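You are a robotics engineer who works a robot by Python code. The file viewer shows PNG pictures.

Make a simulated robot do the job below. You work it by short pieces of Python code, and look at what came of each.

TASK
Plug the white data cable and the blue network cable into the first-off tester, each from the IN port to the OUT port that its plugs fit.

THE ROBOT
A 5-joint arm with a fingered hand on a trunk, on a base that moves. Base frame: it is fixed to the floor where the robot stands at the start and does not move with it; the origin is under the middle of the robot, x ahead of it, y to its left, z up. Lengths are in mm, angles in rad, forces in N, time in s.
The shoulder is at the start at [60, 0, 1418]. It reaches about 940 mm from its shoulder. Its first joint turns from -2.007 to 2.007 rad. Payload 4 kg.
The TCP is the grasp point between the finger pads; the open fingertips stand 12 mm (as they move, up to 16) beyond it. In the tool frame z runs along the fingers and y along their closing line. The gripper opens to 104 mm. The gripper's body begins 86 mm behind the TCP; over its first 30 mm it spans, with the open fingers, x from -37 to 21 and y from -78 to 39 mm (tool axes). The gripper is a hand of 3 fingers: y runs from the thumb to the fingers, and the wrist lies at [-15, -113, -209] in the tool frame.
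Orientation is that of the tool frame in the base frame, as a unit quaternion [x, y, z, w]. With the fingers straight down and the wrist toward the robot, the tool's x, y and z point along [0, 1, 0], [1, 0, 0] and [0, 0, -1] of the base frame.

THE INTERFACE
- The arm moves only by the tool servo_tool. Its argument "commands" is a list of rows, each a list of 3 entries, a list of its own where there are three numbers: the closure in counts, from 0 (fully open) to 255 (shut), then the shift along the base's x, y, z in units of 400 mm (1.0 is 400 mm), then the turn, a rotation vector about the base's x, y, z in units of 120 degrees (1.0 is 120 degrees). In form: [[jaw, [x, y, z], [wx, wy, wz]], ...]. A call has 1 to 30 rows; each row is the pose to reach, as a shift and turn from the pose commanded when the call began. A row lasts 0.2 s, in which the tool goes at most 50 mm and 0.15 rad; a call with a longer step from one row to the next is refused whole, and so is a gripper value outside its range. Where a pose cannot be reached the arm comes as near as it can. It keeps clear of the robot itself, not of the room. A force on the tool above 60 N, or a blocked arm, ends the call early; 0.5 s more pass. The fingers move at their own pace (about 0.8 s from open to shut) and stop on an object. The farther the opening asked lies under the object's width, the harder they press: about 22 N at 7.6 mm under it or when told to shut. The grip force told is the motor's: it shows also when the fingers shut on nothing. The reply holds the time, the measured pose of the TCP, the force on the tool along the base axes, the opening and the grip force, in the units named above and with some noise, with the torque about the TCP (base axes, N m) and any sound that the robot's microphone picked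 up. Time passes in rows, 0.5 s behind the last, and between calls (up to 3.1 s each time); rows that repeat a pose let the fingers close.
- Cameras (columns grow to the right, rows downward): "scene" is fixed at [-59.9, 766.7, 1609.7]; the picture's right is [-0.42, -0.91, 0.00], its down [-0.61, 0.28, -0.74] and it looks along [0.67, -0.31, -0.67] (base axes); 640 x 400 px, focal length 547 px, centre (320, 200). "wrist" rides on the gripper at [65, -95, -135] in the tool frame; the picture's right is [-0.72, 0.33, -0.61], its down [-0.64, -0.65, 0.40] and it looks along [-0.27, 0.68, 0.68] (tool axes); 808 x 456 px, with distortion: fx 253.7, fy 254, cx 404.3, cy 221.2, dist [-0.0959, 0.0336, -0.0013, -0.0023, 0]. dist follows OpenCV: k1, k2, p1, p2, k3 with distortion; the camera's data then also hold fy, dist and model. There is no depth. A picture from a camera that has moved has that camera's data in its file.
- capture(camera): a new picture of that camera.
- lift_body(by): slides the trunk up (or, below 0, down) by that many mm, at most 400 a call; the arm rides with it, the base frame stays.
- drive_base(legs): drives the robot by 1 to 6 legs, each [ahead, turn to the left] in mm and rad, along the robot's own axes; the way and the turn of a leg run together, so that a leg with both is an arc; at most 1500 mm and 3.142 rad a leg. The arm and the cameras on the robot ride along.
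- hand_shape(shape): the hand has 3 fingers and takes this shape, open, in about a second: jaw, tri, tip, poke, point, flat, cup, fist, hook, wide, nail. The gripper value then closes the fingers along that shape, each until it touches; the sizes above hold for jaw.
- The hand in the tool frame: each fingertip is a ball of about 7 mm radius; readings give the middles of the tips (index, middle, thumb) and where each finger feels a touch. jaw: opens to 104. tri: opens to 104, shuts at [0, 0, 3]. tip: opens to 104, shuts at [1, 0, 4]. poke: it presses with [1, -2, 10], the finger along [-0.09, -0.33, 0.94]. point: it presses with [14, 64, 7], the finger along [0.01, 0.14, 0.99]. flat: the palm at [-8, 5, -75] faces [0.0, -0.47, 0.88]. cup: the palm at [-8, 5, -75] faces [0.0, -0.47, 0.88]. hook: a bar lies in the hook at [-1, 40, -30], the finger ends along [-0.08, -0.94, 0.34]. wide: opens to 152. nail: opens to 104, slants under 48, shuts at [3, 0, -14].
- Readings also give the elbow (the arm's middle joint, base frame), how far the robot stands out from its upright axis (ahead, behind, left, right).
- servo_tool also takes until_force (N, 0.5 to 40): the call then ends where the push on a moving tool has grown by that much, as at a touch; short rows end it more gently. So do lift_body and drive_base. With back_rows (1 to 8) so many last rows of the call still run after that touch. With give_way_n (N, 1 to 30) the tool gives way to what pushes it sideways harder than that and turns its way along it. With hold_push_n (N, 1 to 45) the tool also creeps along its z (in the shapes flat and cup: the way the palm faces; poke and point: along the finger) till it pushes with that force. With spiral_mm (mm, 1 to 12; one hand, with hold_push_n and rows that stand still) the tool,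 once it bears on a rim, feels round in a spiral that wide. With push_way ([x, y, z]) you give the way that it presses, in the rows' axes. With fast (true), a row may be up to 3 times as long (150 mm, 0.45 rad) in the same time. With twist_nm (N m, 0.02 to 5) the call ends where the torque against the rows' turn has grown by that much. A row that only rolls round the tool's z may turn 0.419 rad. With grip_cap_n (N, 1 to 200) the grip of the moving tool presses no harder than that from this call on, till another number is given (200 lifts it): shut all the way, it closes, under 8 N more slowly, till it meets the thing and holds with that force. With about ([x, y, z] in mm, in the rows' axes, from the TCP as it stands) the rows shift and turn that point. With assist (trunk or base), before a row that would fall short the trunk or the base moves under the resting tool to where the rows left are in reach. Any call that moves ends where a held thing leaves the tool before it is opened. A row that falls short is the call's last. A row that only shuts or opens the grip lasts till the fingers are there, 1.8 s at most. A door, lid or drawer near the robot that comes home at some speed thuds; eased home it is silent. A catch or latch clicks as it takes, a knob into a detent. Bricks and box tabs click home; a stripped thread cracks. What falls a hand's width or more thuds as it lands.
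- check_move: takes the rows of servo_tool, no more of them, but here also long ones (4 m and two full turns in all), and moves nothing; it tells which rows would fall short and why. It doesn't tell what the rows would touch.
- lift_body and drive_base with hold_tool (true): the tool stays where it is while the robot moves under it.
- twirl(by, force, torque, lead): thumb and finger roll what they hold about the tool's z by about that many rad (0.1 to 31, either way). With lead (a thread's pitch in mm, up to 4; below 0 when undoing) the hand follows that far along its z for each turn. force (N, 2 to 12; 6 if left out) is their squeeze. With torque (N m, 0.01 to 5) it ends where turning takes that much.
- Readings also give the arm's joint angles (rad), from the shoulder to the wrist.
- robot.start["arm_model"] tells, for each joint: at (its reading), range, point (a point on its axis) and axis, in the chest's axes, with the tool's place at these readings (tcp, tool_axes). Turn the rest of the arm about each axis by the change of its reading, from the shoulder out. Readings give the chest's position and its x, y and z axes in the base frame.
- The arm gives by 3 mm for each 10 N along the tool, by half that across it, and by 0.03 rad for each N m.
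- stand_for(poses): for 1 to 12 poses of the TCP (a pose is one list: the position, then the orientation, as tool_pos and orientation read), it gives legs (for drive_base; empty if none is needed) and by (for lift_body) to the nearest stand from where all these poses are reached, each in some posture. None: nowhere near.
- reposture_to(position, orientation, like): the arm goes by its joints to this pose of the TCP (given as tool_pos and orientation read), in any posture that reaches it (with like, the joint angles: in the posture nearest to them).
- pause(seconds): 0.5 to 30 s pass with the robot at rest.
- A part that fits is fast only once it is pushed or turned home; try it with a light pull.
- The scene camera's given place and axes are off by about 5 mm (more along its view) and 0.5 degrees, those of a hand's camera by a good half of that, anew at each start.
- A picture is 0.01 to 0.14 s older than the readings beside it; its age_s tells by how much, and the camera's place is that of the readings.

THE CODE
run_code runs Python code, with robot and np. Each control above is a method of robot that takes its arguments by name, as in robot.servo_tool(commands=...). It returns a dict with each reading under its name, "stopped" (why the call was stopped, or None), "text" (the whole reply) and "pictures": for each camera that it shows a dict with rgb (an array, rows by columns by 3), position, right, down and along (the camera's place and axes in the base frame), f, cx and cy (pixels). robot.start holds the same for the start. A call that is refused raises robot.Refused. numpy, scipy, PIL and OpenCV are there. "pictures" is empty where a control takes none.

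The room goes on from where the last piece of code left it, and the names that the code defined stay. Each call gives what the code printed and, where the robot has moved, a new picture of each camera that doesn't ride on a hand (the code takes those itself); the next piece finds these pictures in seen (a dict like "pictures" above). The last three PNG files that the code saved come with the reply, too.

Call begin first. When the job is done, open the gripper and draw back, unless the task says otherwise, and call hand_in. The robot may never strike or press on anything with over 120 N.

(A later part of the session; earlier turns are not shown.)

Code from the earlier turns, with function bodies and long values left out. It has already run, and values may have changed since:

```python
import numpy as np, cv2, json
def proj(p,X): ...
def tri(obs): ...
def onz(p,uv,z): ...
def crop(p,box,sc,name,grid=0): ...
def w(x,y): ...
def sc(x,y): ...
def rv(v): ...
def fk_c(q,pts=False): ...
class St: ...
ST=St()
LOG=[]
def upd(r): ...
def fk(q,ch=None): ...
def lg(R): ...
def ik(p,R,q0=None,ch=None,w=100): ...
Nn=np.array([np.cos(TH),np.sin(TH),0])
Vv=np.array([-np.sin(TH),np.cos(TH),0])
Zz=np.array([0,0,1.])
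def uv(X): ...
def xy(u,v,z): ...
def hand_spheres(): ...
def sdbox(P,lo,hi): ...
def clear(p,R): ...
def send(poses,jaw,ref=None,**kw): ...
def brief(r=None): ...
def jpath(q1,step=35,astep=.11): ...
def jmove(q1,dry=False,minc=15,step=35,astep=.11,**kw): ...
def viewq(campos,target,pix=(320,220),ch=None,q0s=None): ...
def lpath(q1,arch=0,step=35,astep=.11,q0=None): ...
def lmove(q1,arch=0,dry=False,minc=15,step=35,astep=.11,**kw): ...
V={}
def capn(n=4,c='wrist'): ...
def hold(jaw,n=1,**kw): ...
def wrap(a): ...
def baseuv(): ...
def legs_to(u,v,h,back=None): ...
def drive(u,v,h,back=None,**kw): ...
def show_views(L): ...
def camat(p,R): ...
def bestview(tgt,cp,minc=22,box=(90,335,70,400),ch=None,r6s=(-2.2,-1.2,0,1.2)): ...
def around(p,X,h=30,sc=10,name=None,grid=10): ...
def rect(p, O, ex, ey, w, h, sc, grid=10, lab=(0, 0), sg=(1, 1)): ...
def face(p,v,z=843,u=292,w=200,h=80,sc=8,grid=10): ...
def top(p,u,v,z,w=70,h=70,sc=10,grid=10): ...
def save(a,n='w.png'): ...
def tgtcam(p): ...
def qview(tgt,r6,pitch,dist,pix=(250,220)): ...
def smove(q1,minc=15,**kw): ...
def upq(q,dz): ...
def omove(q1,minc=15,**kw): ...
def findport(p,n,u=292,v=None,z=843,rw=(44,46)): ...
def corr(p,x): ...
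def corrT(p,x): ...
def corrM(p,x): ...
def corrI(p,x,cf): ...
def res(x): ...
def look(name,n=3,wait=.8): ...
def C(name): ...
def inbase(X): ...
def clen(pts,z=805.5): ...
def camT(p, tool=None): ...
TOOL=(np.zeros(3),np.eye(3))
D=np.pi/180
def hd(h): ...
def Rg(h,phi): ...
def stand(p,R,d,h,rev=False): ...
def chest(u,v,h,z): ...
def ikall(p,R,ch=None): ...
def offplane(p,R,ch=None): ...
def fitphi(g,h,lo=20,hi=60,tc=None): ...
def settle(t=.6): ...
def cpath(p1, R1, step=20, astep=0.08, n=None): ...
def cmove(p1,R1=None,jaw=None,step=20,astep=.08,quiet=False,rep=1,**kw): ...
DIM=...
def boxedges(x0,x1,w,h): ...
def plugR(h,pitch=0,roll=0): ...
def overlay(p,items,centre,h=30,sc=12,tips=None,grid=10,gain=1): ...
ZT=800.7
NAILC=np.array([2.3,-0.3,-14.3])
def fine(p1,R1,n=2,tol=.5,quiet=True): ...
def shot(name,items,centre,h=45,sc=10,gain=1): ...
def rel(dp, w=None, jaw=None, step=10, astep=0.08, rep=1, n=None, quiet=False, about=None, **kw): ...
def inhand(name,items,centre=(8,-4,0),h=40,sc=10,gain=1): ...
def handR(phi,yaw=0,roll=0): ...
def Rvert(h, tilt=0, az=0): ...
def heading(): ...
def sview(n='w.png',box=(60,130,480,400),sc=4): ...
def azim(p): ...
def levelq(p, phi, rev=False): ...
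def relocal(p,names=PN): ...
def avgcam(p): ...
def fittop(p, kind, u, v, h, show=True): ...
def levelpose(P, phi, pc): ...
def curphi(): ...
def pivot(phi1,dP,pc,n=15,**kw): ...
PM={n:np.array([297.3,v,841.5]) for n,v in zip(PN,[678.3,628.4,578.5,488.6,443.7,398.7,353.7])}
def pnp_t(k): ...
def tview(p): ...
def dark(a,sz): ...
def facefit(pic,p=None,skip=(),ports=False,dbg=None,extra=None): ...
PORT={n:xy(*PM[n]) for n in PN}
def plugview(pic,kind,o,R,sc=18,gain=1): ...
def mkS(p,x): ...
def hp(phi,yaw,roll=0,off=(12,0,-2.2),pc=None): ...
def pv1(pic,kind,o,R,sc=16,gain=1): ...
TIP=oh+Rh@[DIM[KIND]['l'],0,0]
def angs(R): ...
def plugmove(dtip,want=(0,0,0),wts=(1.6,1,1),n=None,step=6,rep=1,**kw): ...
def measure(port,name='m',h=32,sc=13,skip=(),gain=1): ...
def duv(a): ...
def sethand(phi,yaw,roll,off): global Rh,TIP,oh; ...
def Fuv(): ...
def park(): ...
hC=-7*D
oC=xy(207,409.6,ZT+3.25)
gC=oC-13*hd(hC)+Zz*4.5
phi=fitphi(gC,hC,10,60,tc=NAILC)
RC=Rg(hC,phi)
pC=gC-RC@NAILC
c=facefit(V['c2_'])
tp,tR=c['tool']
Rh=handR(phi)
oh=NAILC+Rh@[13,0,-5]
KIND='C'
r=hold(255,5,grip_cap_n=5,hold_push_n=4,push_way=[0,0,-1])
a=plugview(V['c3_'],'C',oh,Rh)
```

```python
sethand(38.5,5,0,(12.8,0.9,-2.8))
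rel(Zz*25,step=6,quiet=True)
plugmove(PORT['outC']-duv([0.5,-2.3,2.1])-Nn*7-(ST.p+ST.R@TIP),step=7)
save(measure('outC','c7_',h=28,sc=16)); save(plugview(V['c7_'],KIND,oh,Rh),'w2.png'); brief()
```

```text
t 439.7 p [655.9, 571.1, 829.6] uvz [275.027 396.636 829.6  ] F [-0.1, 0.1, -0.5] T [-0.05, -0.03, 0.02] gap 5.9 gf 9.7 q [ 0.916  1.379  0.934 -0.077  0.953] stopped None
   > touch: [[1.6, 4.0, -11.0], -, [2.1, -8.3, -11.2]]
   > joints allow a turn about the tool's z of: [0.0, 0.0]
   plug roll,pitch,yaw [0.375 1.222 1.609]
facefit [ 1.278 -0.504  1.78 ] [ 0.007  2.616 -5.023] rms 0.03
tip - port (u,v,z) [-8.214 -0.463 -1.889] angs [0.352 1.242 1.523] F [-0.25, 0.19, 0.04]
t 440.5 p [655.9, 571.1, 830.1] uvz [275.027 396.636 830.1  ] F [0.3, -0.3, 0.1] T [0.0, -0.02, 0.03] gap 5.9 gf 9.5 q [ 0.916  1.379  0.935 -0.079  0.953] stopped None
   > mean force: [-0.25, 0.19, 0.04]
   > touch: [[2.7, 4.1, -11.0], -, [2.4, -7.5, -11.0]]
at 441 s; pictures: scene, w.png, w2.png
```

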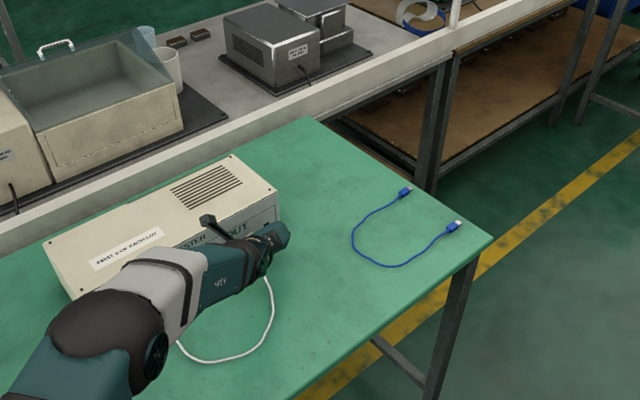

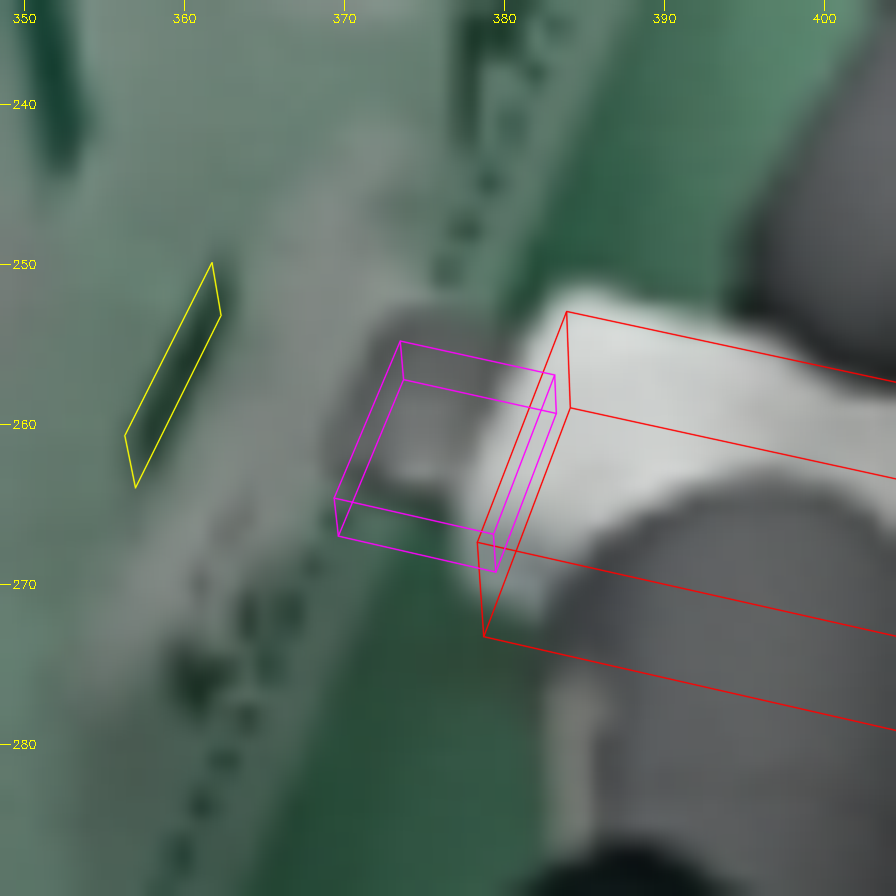

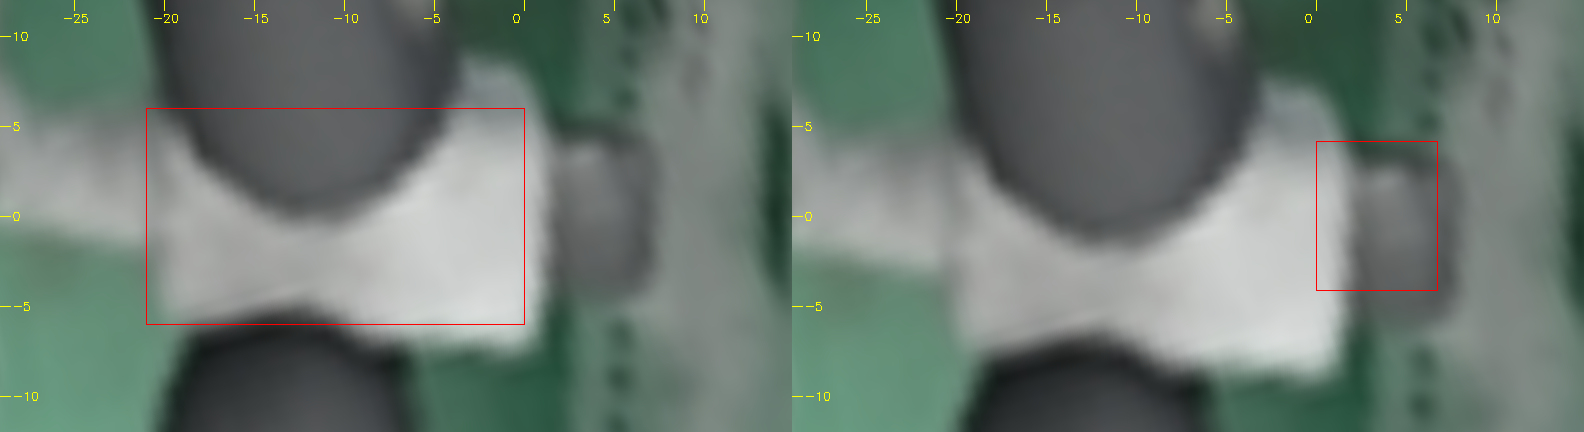

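```python
rows=[]
for a_ in ((33,4,0,(13.6,0.5,-2.8)),(31,5,0,(13.6,0.5,-2.8))):
    sethand(*a_); rows.append(plugview(V['c7_'],KIND,oh,Rh,gain=1.2)); tp,tR=ST.c['tool']; print(uv(tp+tR@TIP)-PM['outC'],angs(tR))
o_,R_=NAILC+handR(40.17*D)@[13.5,0.5,-5],handR(40.17*D,1*D)
rows.append(plugview(V['c2_'],'C',o_,R_))
save(np.vstack(rows),'w2.png')
```

```text
[-7.256 -1.218  0.078] [0.004 6.727 0.501]
[-7.269 -0.87   0.788] [-0.203  8.721  1.491]
at 441 s; pictures: w2.png
```

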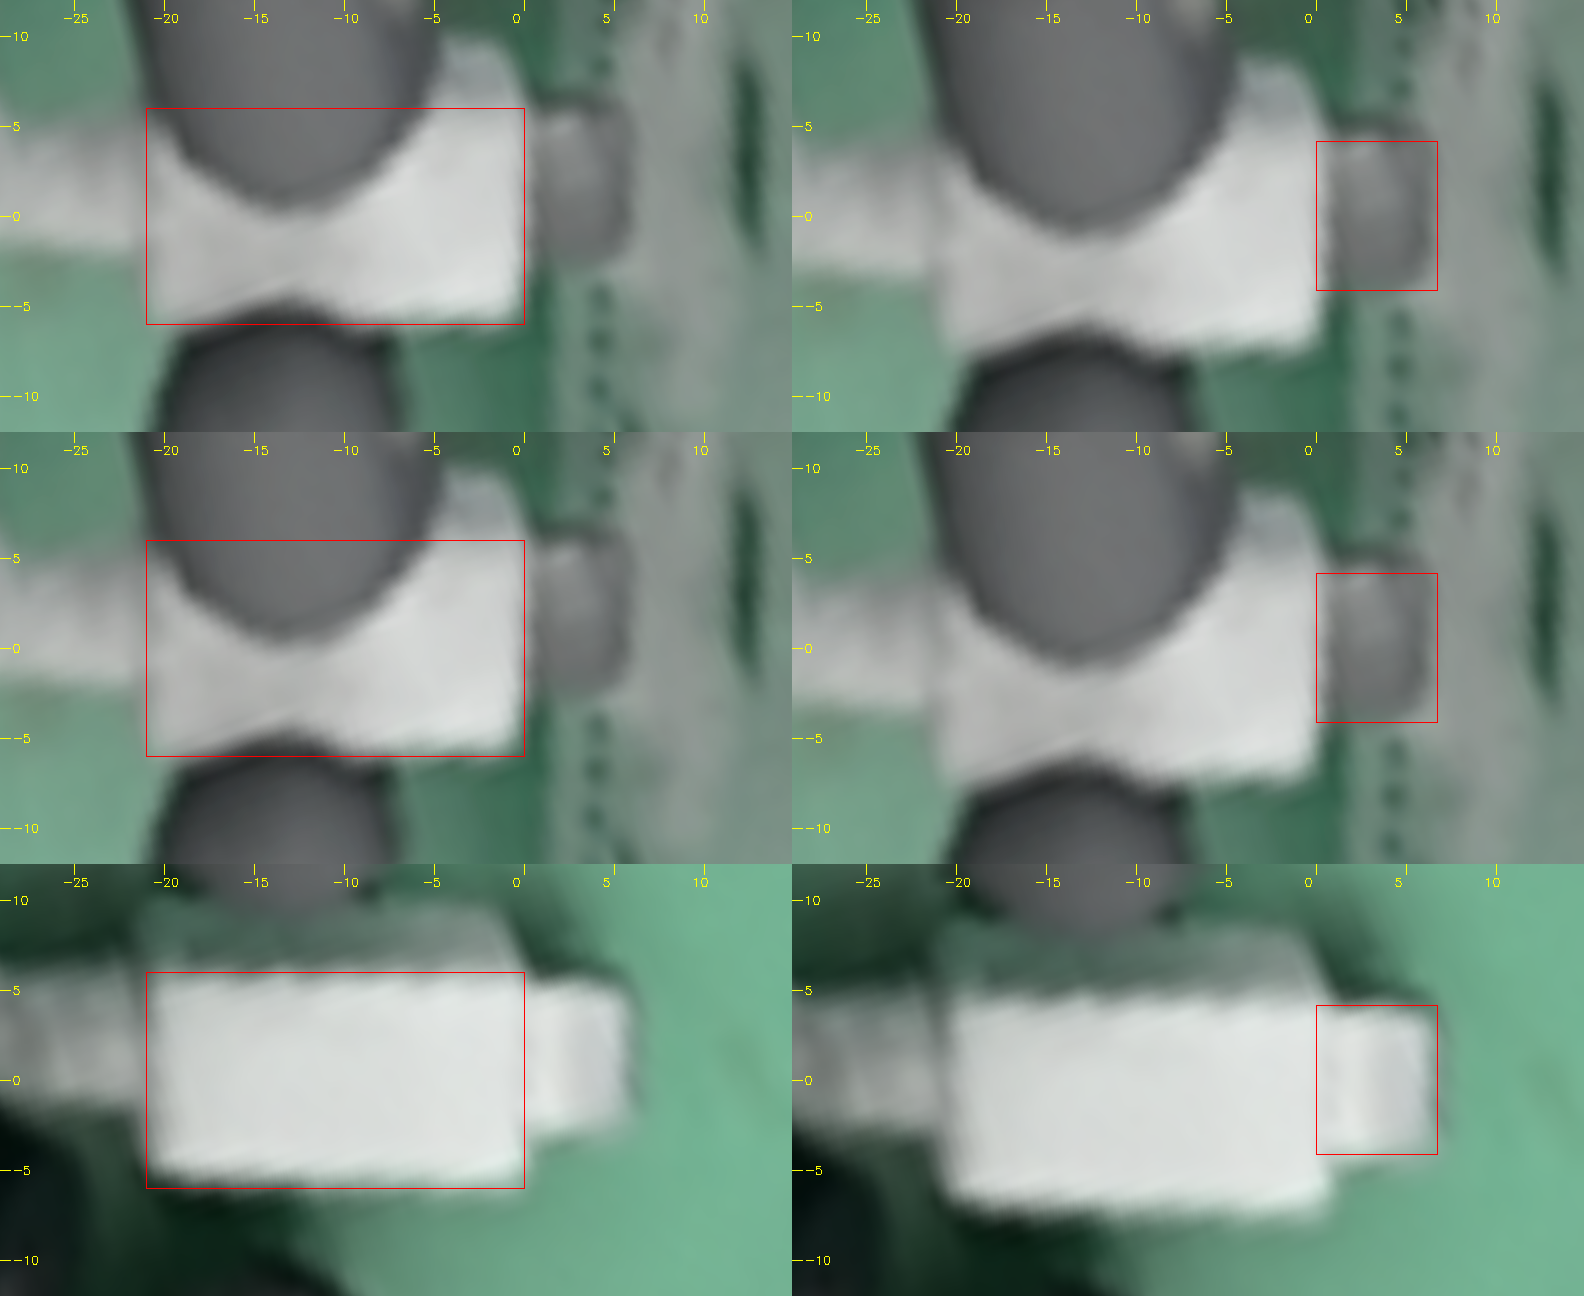

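```python
sethand(34.5,3,0,(13.4,0.7,-2.8)); tp,tR=ST.c['tool']; e=uv(tp+tR@TIP)-PM['outC']; print(e,angs(tR))
plugmove(duv(np.array([-3,0,0])-e),wts=(1.6,.8,1),n=3)
save(measure('outC','c8_',h=28,sc=16)); save(plugview(V['c8_'],KIND,oh,Rh,gain=1.3),'w2.png'); brief()
```

```text
[-7.462 -1.366 -0.473] [ 0.147  5.229 -0.492]
t 441.7 p [659.2, 574.0, 831.6] uvz [278.986 398.539 831.6  ] F [0.2, -0.7, 0.6] T [0.02, -0.01, 0.02] gap 5.9 gf 9.9 q [0.911 1.386 0.885 0.002 0.895] stopped None
   > touch: [[2.2, 3.6, -11.3], -, [2.0, -8.2, -10.6]]
   > joints allow a turn about the tool's z of: [0.0, 0.0]
   plug roll,pitch,yaw [0.35  1.998 2.247]
facefit [ 1.273 -1.749  1.553] [ 4.051  2.108 -3.954] rms 0.03
tip - port (u,v,z) [-2.861  0.226  0.092] angs [0.573 1.868 2.02 ] F [-0.04, 0.11, -0.3]
t 442.5 p [659.0, 573.9, 831.6] uvz [278.767 398.496 831.6  ] F [-0.7, 0.2, -0.6] T [0.01, 0.0, 0.05] gap 5.9 gf 9.9 q [0.911 1.386 0.887 0.002 0.895] stopped None
   > mean force: [-0.04, 0.11, -0.3]
   > touch: [[2.1, 4.0, -10.1], -, [1.7, -8.0, -11.0]]
at 443 s; pictures: scene, w.png, w2.png
```

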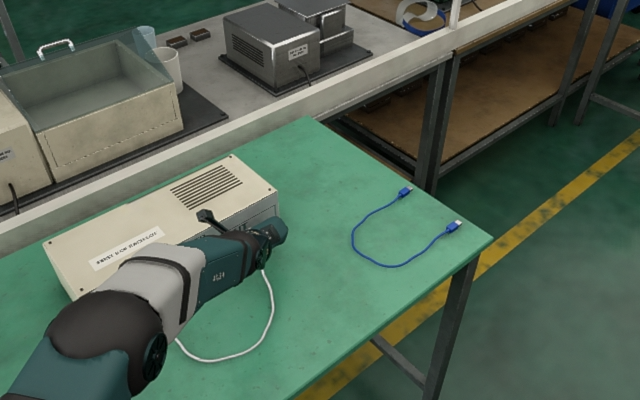

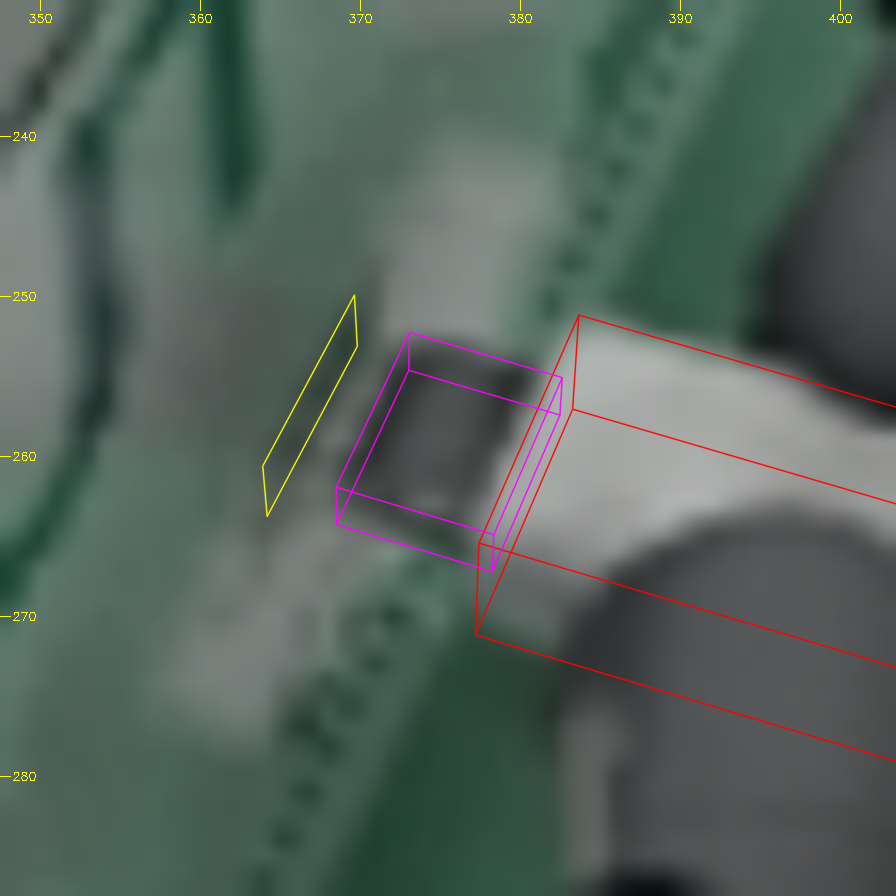

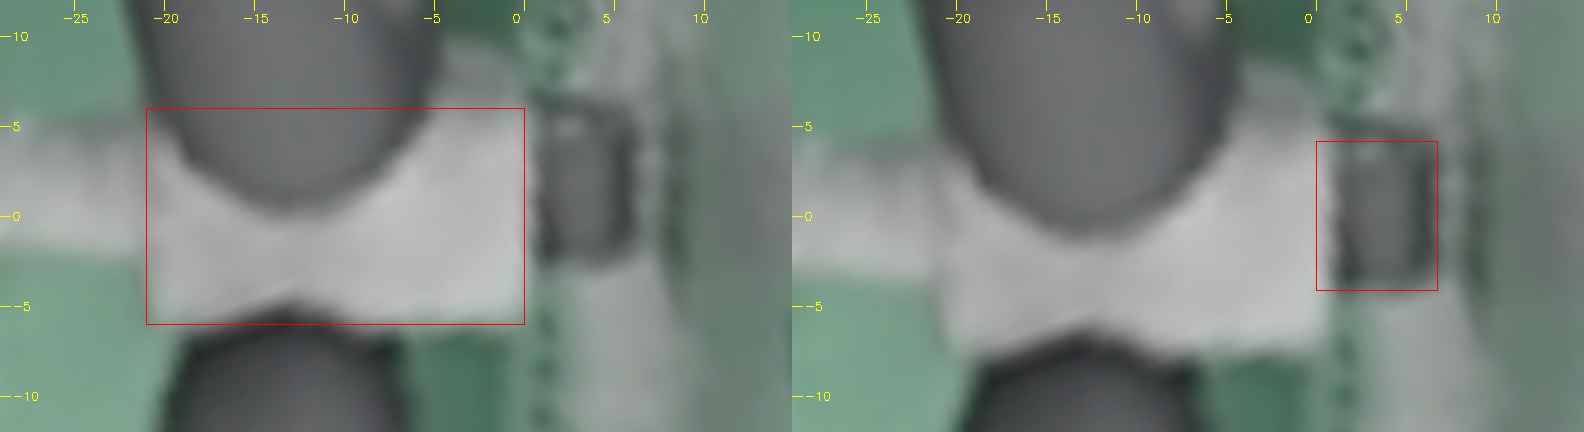

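```python
r=rel(Nn*7-Vv*.3,about=TIP,step=.4,until_force=2.5)
save(measure('outC','c9_',h=28,sc=16,gain=1.3)); save(plugview(V['c9_'],KIND,oh,Rh,gain=1.3),'w2.png'); brief(); print(Fuv())
```

```text
t 445.5 p [663.5, 574.5, 833.3] uvz [283.262 397.861 833.3  ] F [-0.7, 0.8, 0.3] T [0.0, -0.03, 0.02] gap 6.0 gf 19.6 q [0.908 1.395 0.864 0.014 0.897] stopped stopped in row 12: the force on the tool changed by as much as was asked; the commanded pose now lies on the row's line, as far along as the tool got
   > touch: [[0.1, 4.0, -8.7], -, [1.2, -9.0, -9.1]]
   > joints allow a turn about the tool's z of: [0.0, 0.0]
   > stopped in row 12: the force on the tool changed by as much as was asked; the commanded pose now lies on the row's line, as far along as the tool got
facefit [ 0.411 -1.538  1.298] [ 2.608  2.109 -3.302] rms 0.033
tip - port (u,v,z) [ 0.041 -0.49   0.079] angs [0.6   1.993 2.053] F [-1.17, -0.04, 0.28]
t 446.3 p [663.5, 574.4, 831.9] uvz [283.235 397.764 831.9  ] F [-1.2, -1.8, 0.2] T [0.02, -0.03, -0.02] gap 6.1 gf 9.3 q [0.908 1.396 0.864 0.012 0.897] stopped None
   > mean force: [-1.17, -0.04, 0.28]
   > touch: [[2.6, 4.0, -10.8], -, [2.3, -7.5, -11.1]]
[-1.137  0.277  0.28 ]
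at 446 s; pictures: scene, w.png, w2.png
```

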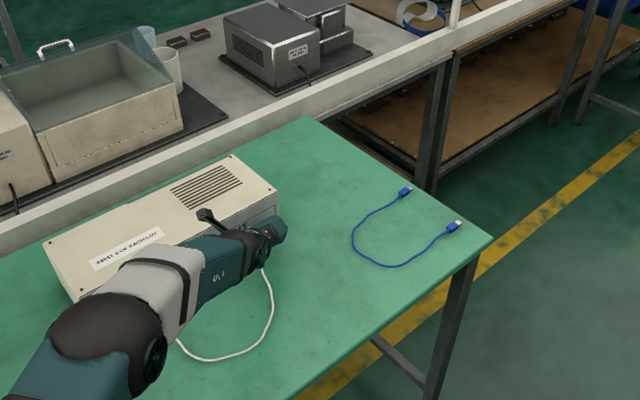

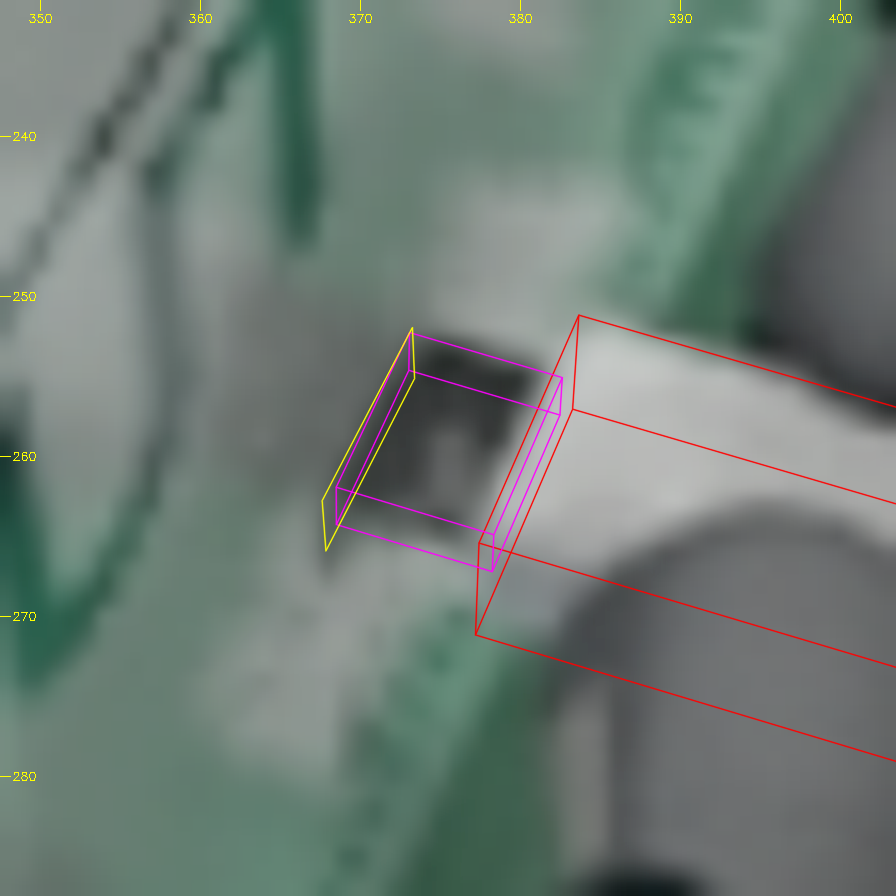

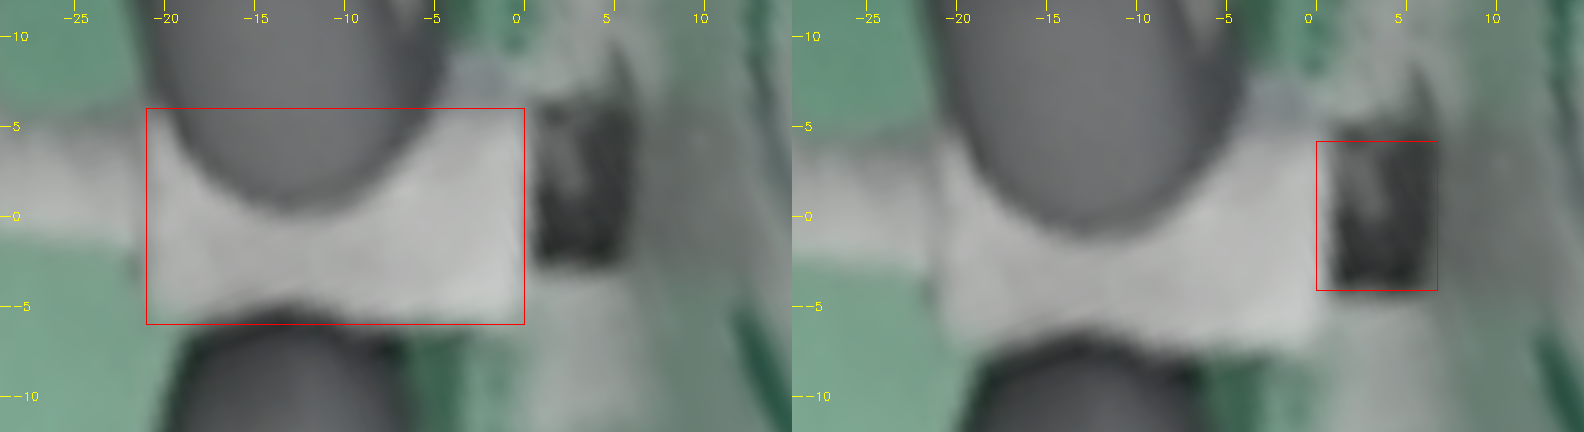

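```python
rel(-Nn*2,about=TIP,quiet=True); rel(duv([0,.8,-.3]),about=TIP,quiet=True,rep=2)
r=rel(Nn*6,about=TIP,step=.4,until_force=2.5)
save(measure('outC','c10_',h=28,sc=16,gain=1.3)); save(plugview(V['c10_'],KIND,oh,Rh,gain=1.3),'w2.png'); brief(); print(Fuv())
```

```text
t 449.0 p [662.7, 573.6, 830.9] uvz [282.249 397.21  830.9  ] F [-0.6, -1.5, -0.6] T [0.0, 0.05, -0.04] gap 6.3 gf 13.5 q [0.909 1.395 0.869 0.01  0.897] stopped stopped in row 5: the force on the tool changed by as much as was asked; the commanded pose now lies on the row's line, as far along as the tool got
   > touch: [[3.5, 3.4, -9.3], -, [2.3, -7.6, -9.9]]
   > joints allow a turn about the tool's z of: [0.0, 0.0]
   > stopped in row 5: the force on the tool changed by as much as was asked; the commanded pose now lies on the row's line, as far along as the tool got
facefit [-0.023 -1.815  0.912] [ 4.202  1.063 -3.692] rms 0.033
tip - port (u,v,z) [ 0.213  0.71  -0.271] angs [0.652 2.015 2.104] F [-1.05, -1.76, -0.14]
t 449.8 p [663.7, 574.4, 832.7] uvz [283.428 397.71  832.7  ] F [-1.4, -0.1, 0.7] T [-0.03, 0.0, 0.05] gap 5.2 gf 9.8 q [0.908 1.395 0.869 0.009 0.897] stopped None
   > mean force: [-1.05, -1.76, -0.14]
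   > touch: [[1.7, 4.0, -9.4], -, [1.3, -7.8, -8.1]]
[-1.486 -1.412 -0.14 ]
at 450 s; pictures: scene, w.png, w2.png
```

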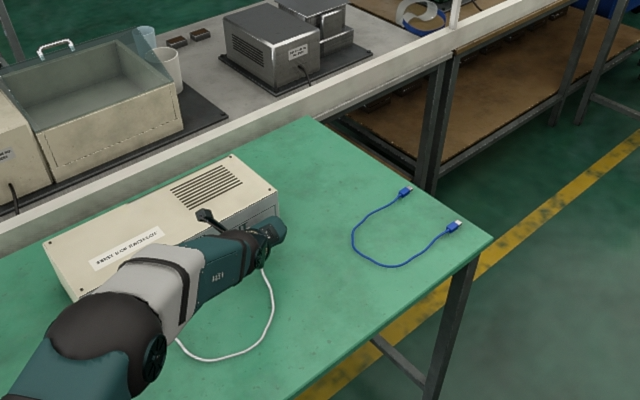

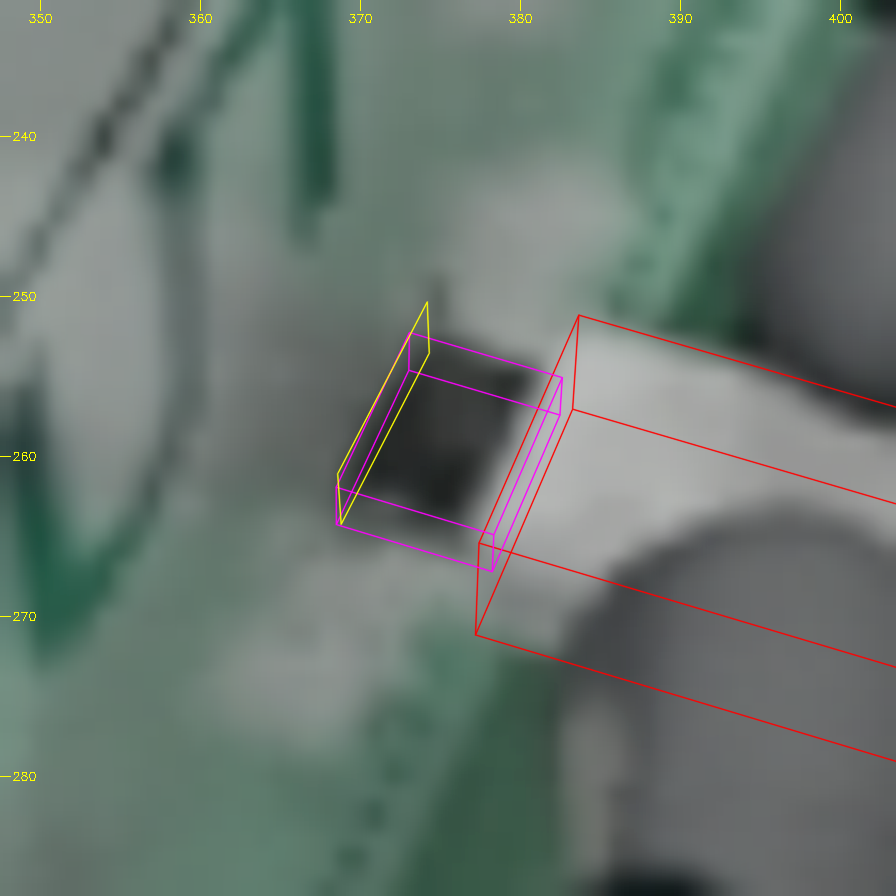

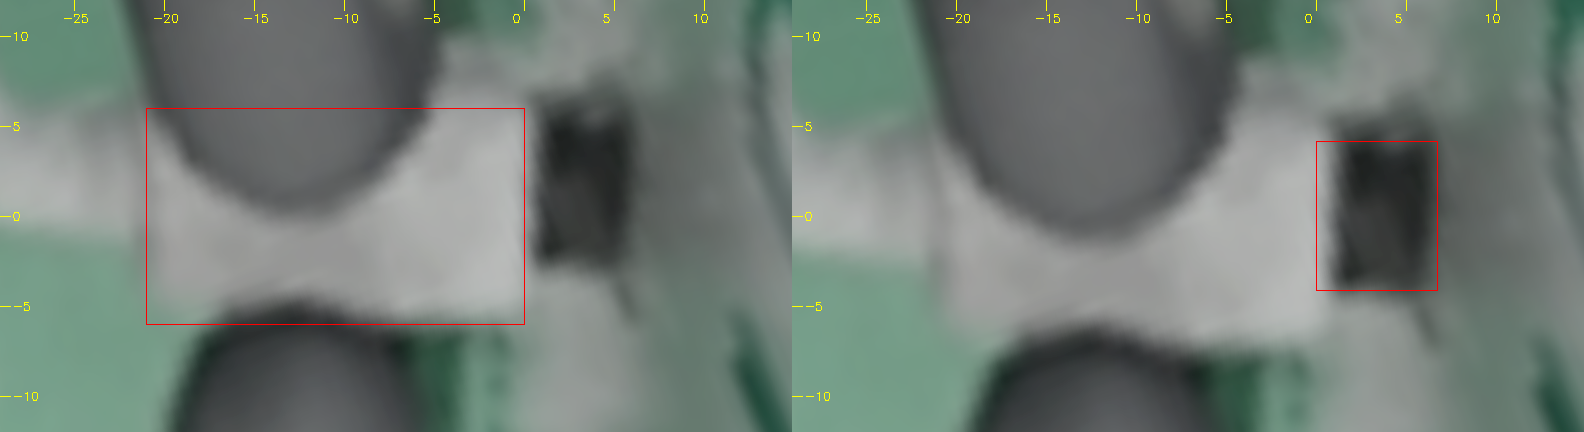

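```python
rel(duv([-0.3,-.55,.15]),about=TIP,quiet=True,rep=2); print(Fuv())
r=rel(Nn*4,about=TIP,step=.4,until_force=5)
save(measure('outC','c11_',h=28,sc=16,gain=1.3)); save(plugview(V['c11_'],KIND,oh,Rh,gain=1.3),'w2.png'); brief(); print(Fuv())
```

```text
[0.411 0.466 0.32 ]
t 453.4 p [664.7, 573.2, 834.9] uvz [284.067 396.285 834.9  ] F [-2.5, -0.7, 0.7] T [0.02, -0.02, -0.02] gap 5.3 gf 22.1 q [0.908 1.396 0.86  0.016 0.897] stopped stopped in row 10: the force on the tool changed by as much as was asked; the commanded pose now lies on the row's line, as far along as the tool got
   > touch: [[0.1, 4.3, -8.5], -, [0.2, -8.1, -8.5]]
   > joints allow a turn about the tool's z of: [0.0, 0.0]
   > stopped in row 10: the force on the tool changed by as much as was asked; the commanded pose now lies on the row's line, as far along as the tool got
facefit [ 0.519 -0.351  0.652] [ 2.19   2.407 -3.105] rms 0.033
tip - port (u,v,z) [ 1.328 -0.106  1.657] angs [0.548 2.052 2.103] F [-2.39, -1.11, 0.16]
t 454.2 p [664.7, 573.2, 834.8] uvz [284.067 396.285 834.8  ] F [-1.4, -0.3, 0.5] T [0.03, 0.01, -0.07] gap 5.3 gf 21.9 q [0.908 1.396 0.86  0.016 0.897] stopped None
   > mean force: [-2.39, -1.11, 0.16]
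   > touch: [[0.0, 3.5, -9.0], -, [0.8, -8.0, -7.9]]
[-2.601 -0.424  0.16 ]
at 454 s; pictures: scene, w.png, w2.png
```

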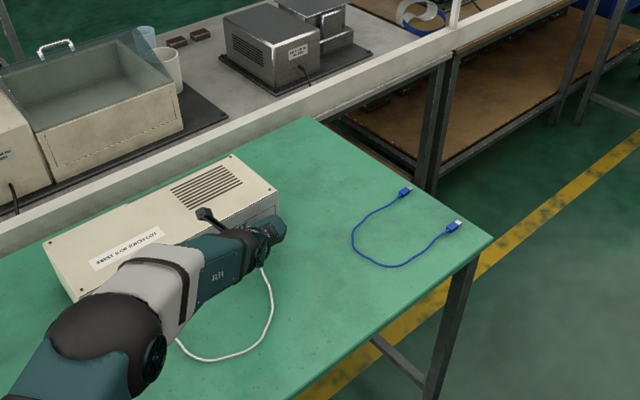

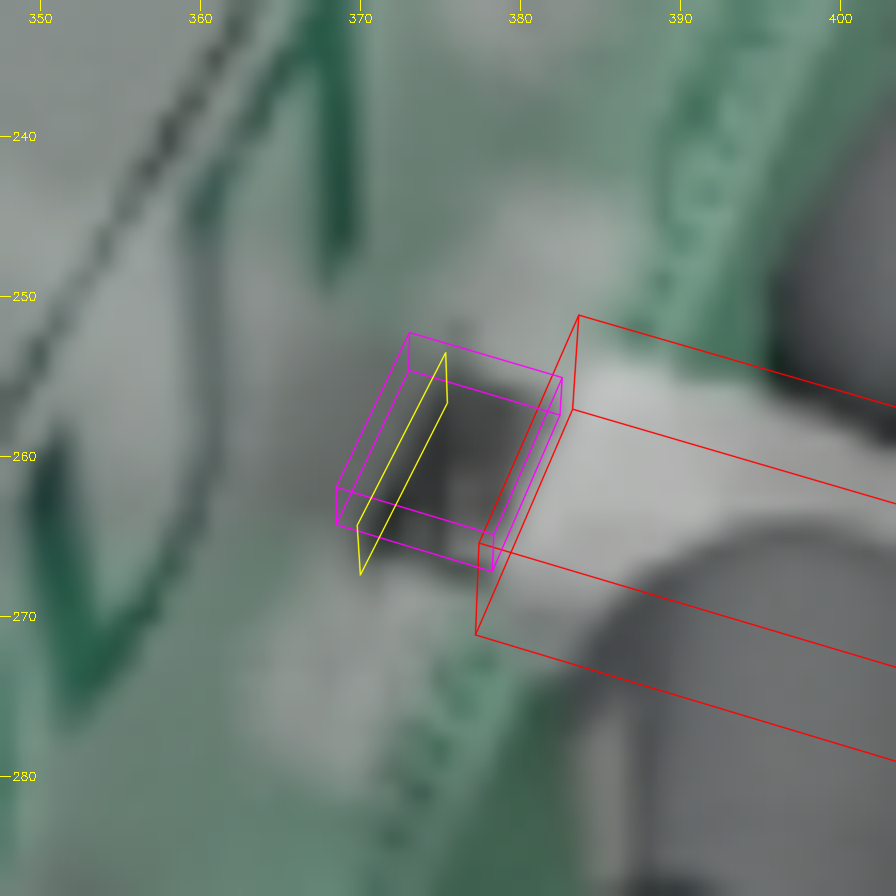

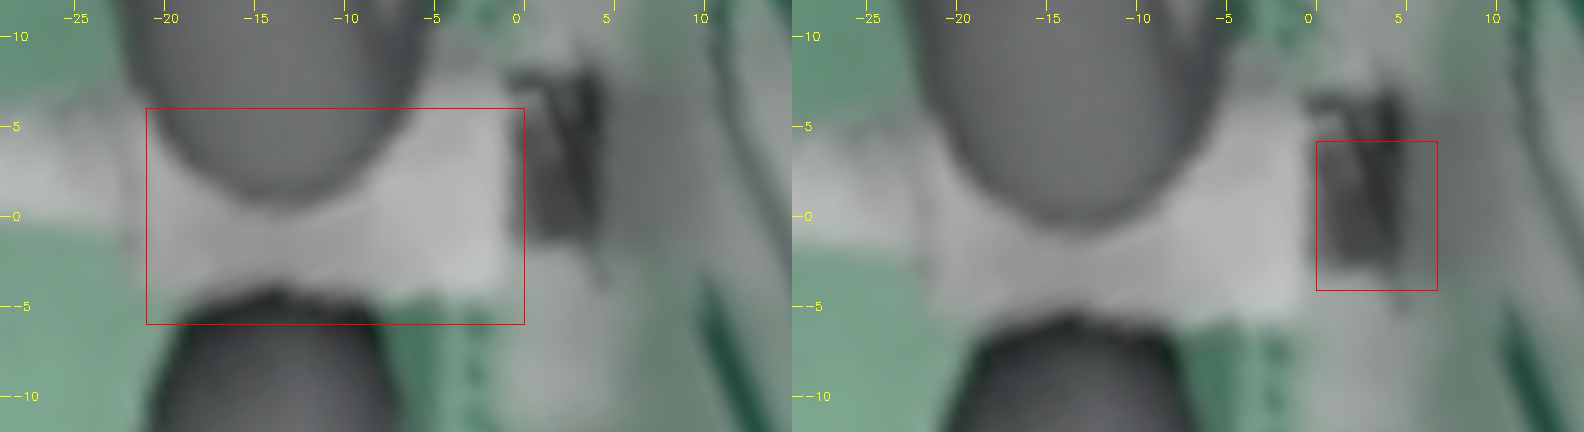

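```python
r=rel(Nn*4,about=TIP,step=.4,until_force=6)
save(measure('outC','c12_',h=28,sc=16,gain=1.3)); save(plugview(V['c12_'],KIND,oh,Rh,gain=1.3),'w2.png'); brief(); print(Fuv())
```

```text
t 456.8 p [666.3, 575.9, 832.2] uvz [286.336 398.454 832.2  ] F [-4.3, -1.5, 0.1] T [0.0, -0.04, -0.02] gap 5.4 gf 21.7 q [0.906 1.401 0.852 0.019 0.901] stopped stopped in row 10: the force on the tool changed by as much as was asked; the commanded pose now lies on the row's line, as far along as the tool got
   > touch: [[0.0, 3.5, -8.2], -, [-1.4, -8.0, -7.5]]
   > joints allow a turn about the tool's z of: [0.0, 0.0]
   > stopped in row 10: the force on the tool changed by as much as was asked; the commanded pose now lies on the row's line, as far along as the tool got
facefit [ 0.97  -1.425  1.42 ] [ 0.977  3.973 -4.362] rms 0.036
tip - port (u,v,z) [3.433 0.145 0.241] angs [0.625 2.112 2.125] F [-3.93, -1.57, 0.87]
t 457.6 p [666.0, 575.3, 832.0] uvz [285.885 397.957 832.   ] F [-4.4, -2.6, 0.6] T [0.0, -0.05, 0.02] gap 5.4 gf 21.8 q [0.904 1.405 0.846 0.021 0.901] stopped None
   > mean force: [-3.93, -1.57, 0.87]
   > touch: [[0.3, 4.6, -8.3], -, [-1.1, -8.7, -8.2]]
[-4.208 -0.452  0.87 ]
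at 458 s; pictures: scene, w.png, w2.png
```

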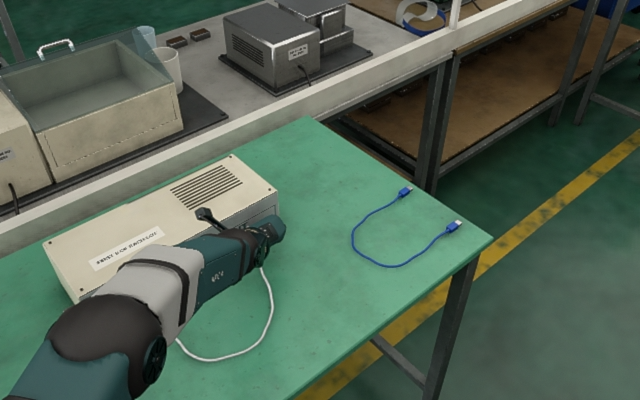

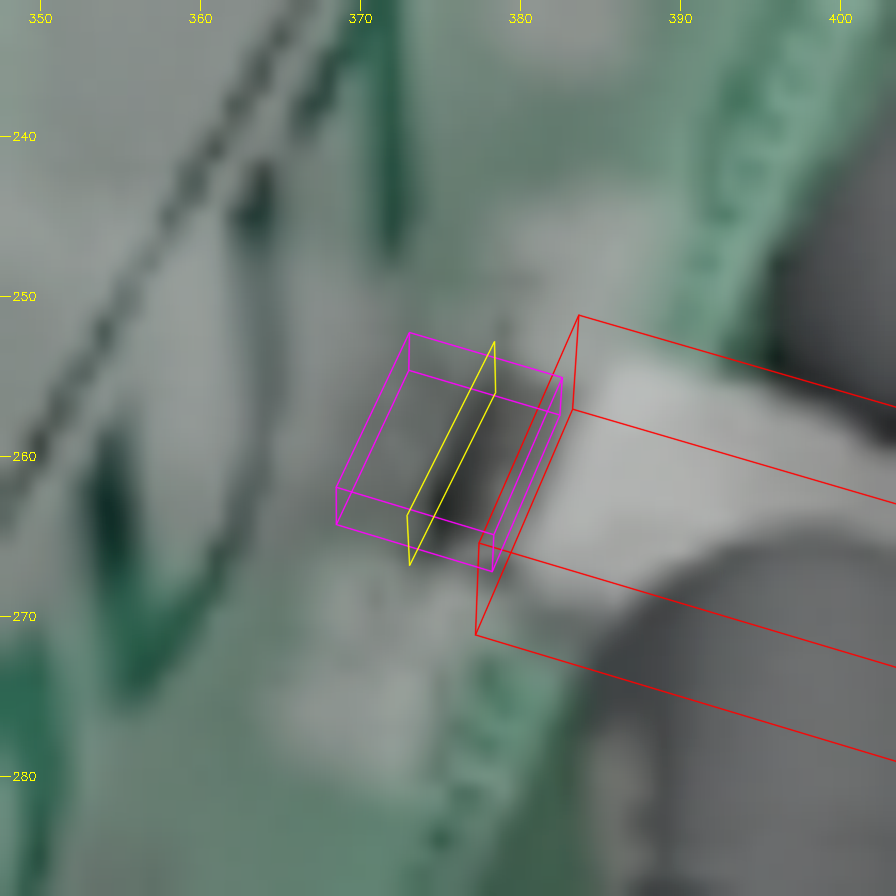

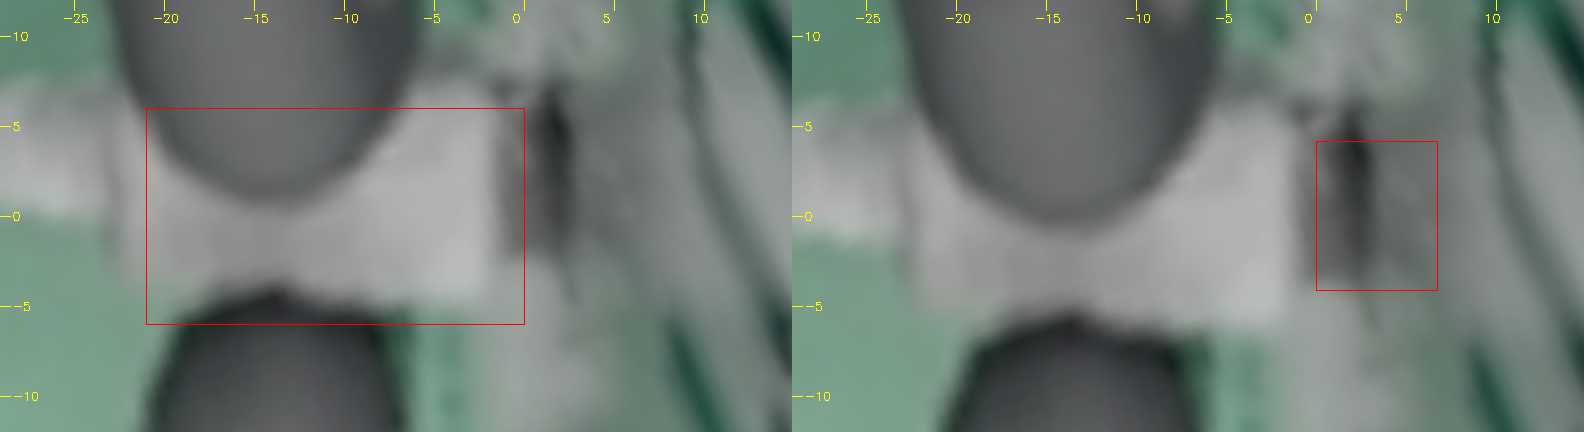

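```python
r=rel(Nn*6+Zz*1.2,about=TIP,step=.4,until_force=9)
save(measure('outC','c13_',h=28,sc=16,gain=1.3)); save(plugview(V['c13_'],KIND,oh,Rh,gain=1.3),'w2.png'); brief(); print(Fuv())
def heard(): print([(i,[x for x in t.split('\n') if x.startswith('clock')][0],l) for i,t in enumerate(LOG) for l in t.split('\n') if 'heard' in l])
heard()
```

```text
t 461.3 p [670.5, 578.2, 833.1] uvz [291.    399.536 833.1  ] F [-9.2, -2.7, 0.6] T [0.0, -0.02, -0.03] gap 5.5 gf 22.3 q [0.899 1.41  0.831 0.035 0.908] stopped None
   > touch: [[0.1, 4.3, -8.1], -, [0.8, -8.0, -6.1]]
   > joints allow a turn about the tool's z of: [0.0, 0.0]
facefit [ 0.999 -2.131  0.793] [ 5.766  4.846 -2.284] rms 0.039
tip - port (u,v,z) [7.883 1.282 0.387] angs [1.141 2.166 2.243] F [-8.52, -1.96, 0.33]
t 462.1 p [670.5, 578.2, 833.1] uvz [291.    399.536 833.1  ] F [-8.5, -1.3, 0.8] T [0.04, -0.02, -0.03] gap 5.5 gf 22.6 q [0.899 1.41  0.831 0.035 0.908] stopped None
   > mean force: [-8.52, -1.96, 0.33]
   > touch: [[0.1, 4.3, -7.0], -, [1.8, -9.1, -7.9]]
[-8.733  0.41   0.33 ]
[(150, 'clock: 254.4', 'heard: thud'), (214, 'clock: 364.9', 'heard: snap')]
at 462 s; pictures: scene, w.png, w2.png
```

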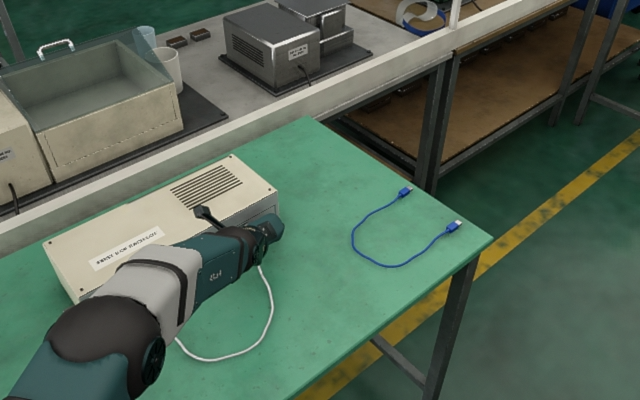

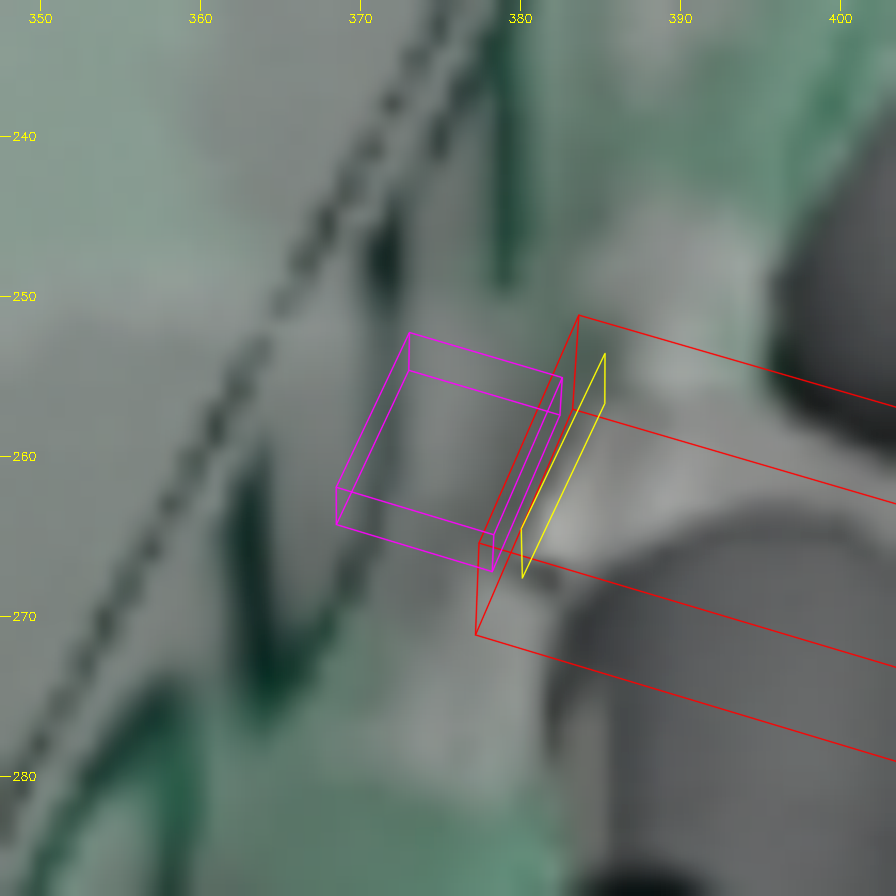

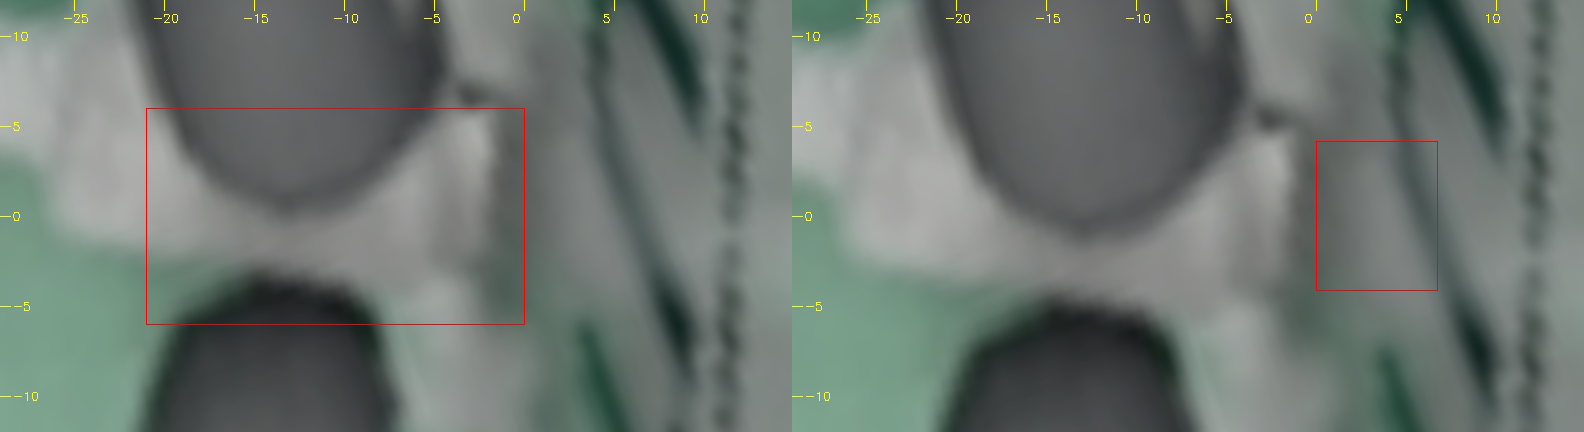

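```python
for i in range(6):
    rel(-Nn*.9,about=TIP,step=.45,rep=2,quiet=True); print(Fuv(),uv(ST.p),ST.r['finger_force'])
    if Fuv()[0]>-1.2: break
look('c14_',8); c=facefit(V['c14_'],skip=('outC',)); brief()
def portview(c,port,kind,gain=1.3,sc=18):
    d=DIM[kind]; P=PM[port]; out=[]
    for z in (d['H']/2,d['h']/2):
        a=rect(c,xy(P[0]-12,P[1],P[2]+z),Nn,Vv,44,28,sc,5,(-12,0)); a=(255*(a/255.)**(1/gain)).astype(np.uint8)
        Pp=lambda x,y:(int((x+12+22)*sc),int((14-y)*sc))
        w=d['W'] if z==d['H']/2 else d['w']
        cv2.rectangle(a,Pp(-d['L'],w/2),Pp(0,-w/2),(255,0,0),1); out.append(a)
    return np.hstack(out)
save(portview(c,'outC','C'),'w2.png'); save(crop(V['c14_'],(350,225,450,305),13,None,10))
```

```text
[-8.918  0.119  0.74 ] [291.    399.536 833.1  ] 22.2
[-8.227 -0.158  0.61 ] [291.07  399.413 833.1  ] 22.0
[-4.661  0.267  0.75 ] [291.07  399.413 833.1  ] 22.1
[1.012 0.091 0.79 ] [289.679 397.414 834.3  ] 9.9
facefit [ 1.432 -1.652  0.054] [ 6.449  3.664 -2.356] rms 0.039
t 466.6 p [669.9, 576.0, 834.2] uvz [289.829 397.58  834.2  ] F [3.7, 0.3, 1.6] T [-0.01, -0.01, 0.02] gap 5.3 gf 22.2 q [0.901 1.41  0.831 0.035 0.904] stopped None
   > mean force: [2.69, 0.42, 1.13]
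   > touch: [[-1.7, 3.5, -7.8], -, [-0.4, -8.1, -7.5]]
at 467 s; pictures: scene, w2.png, w.png
```

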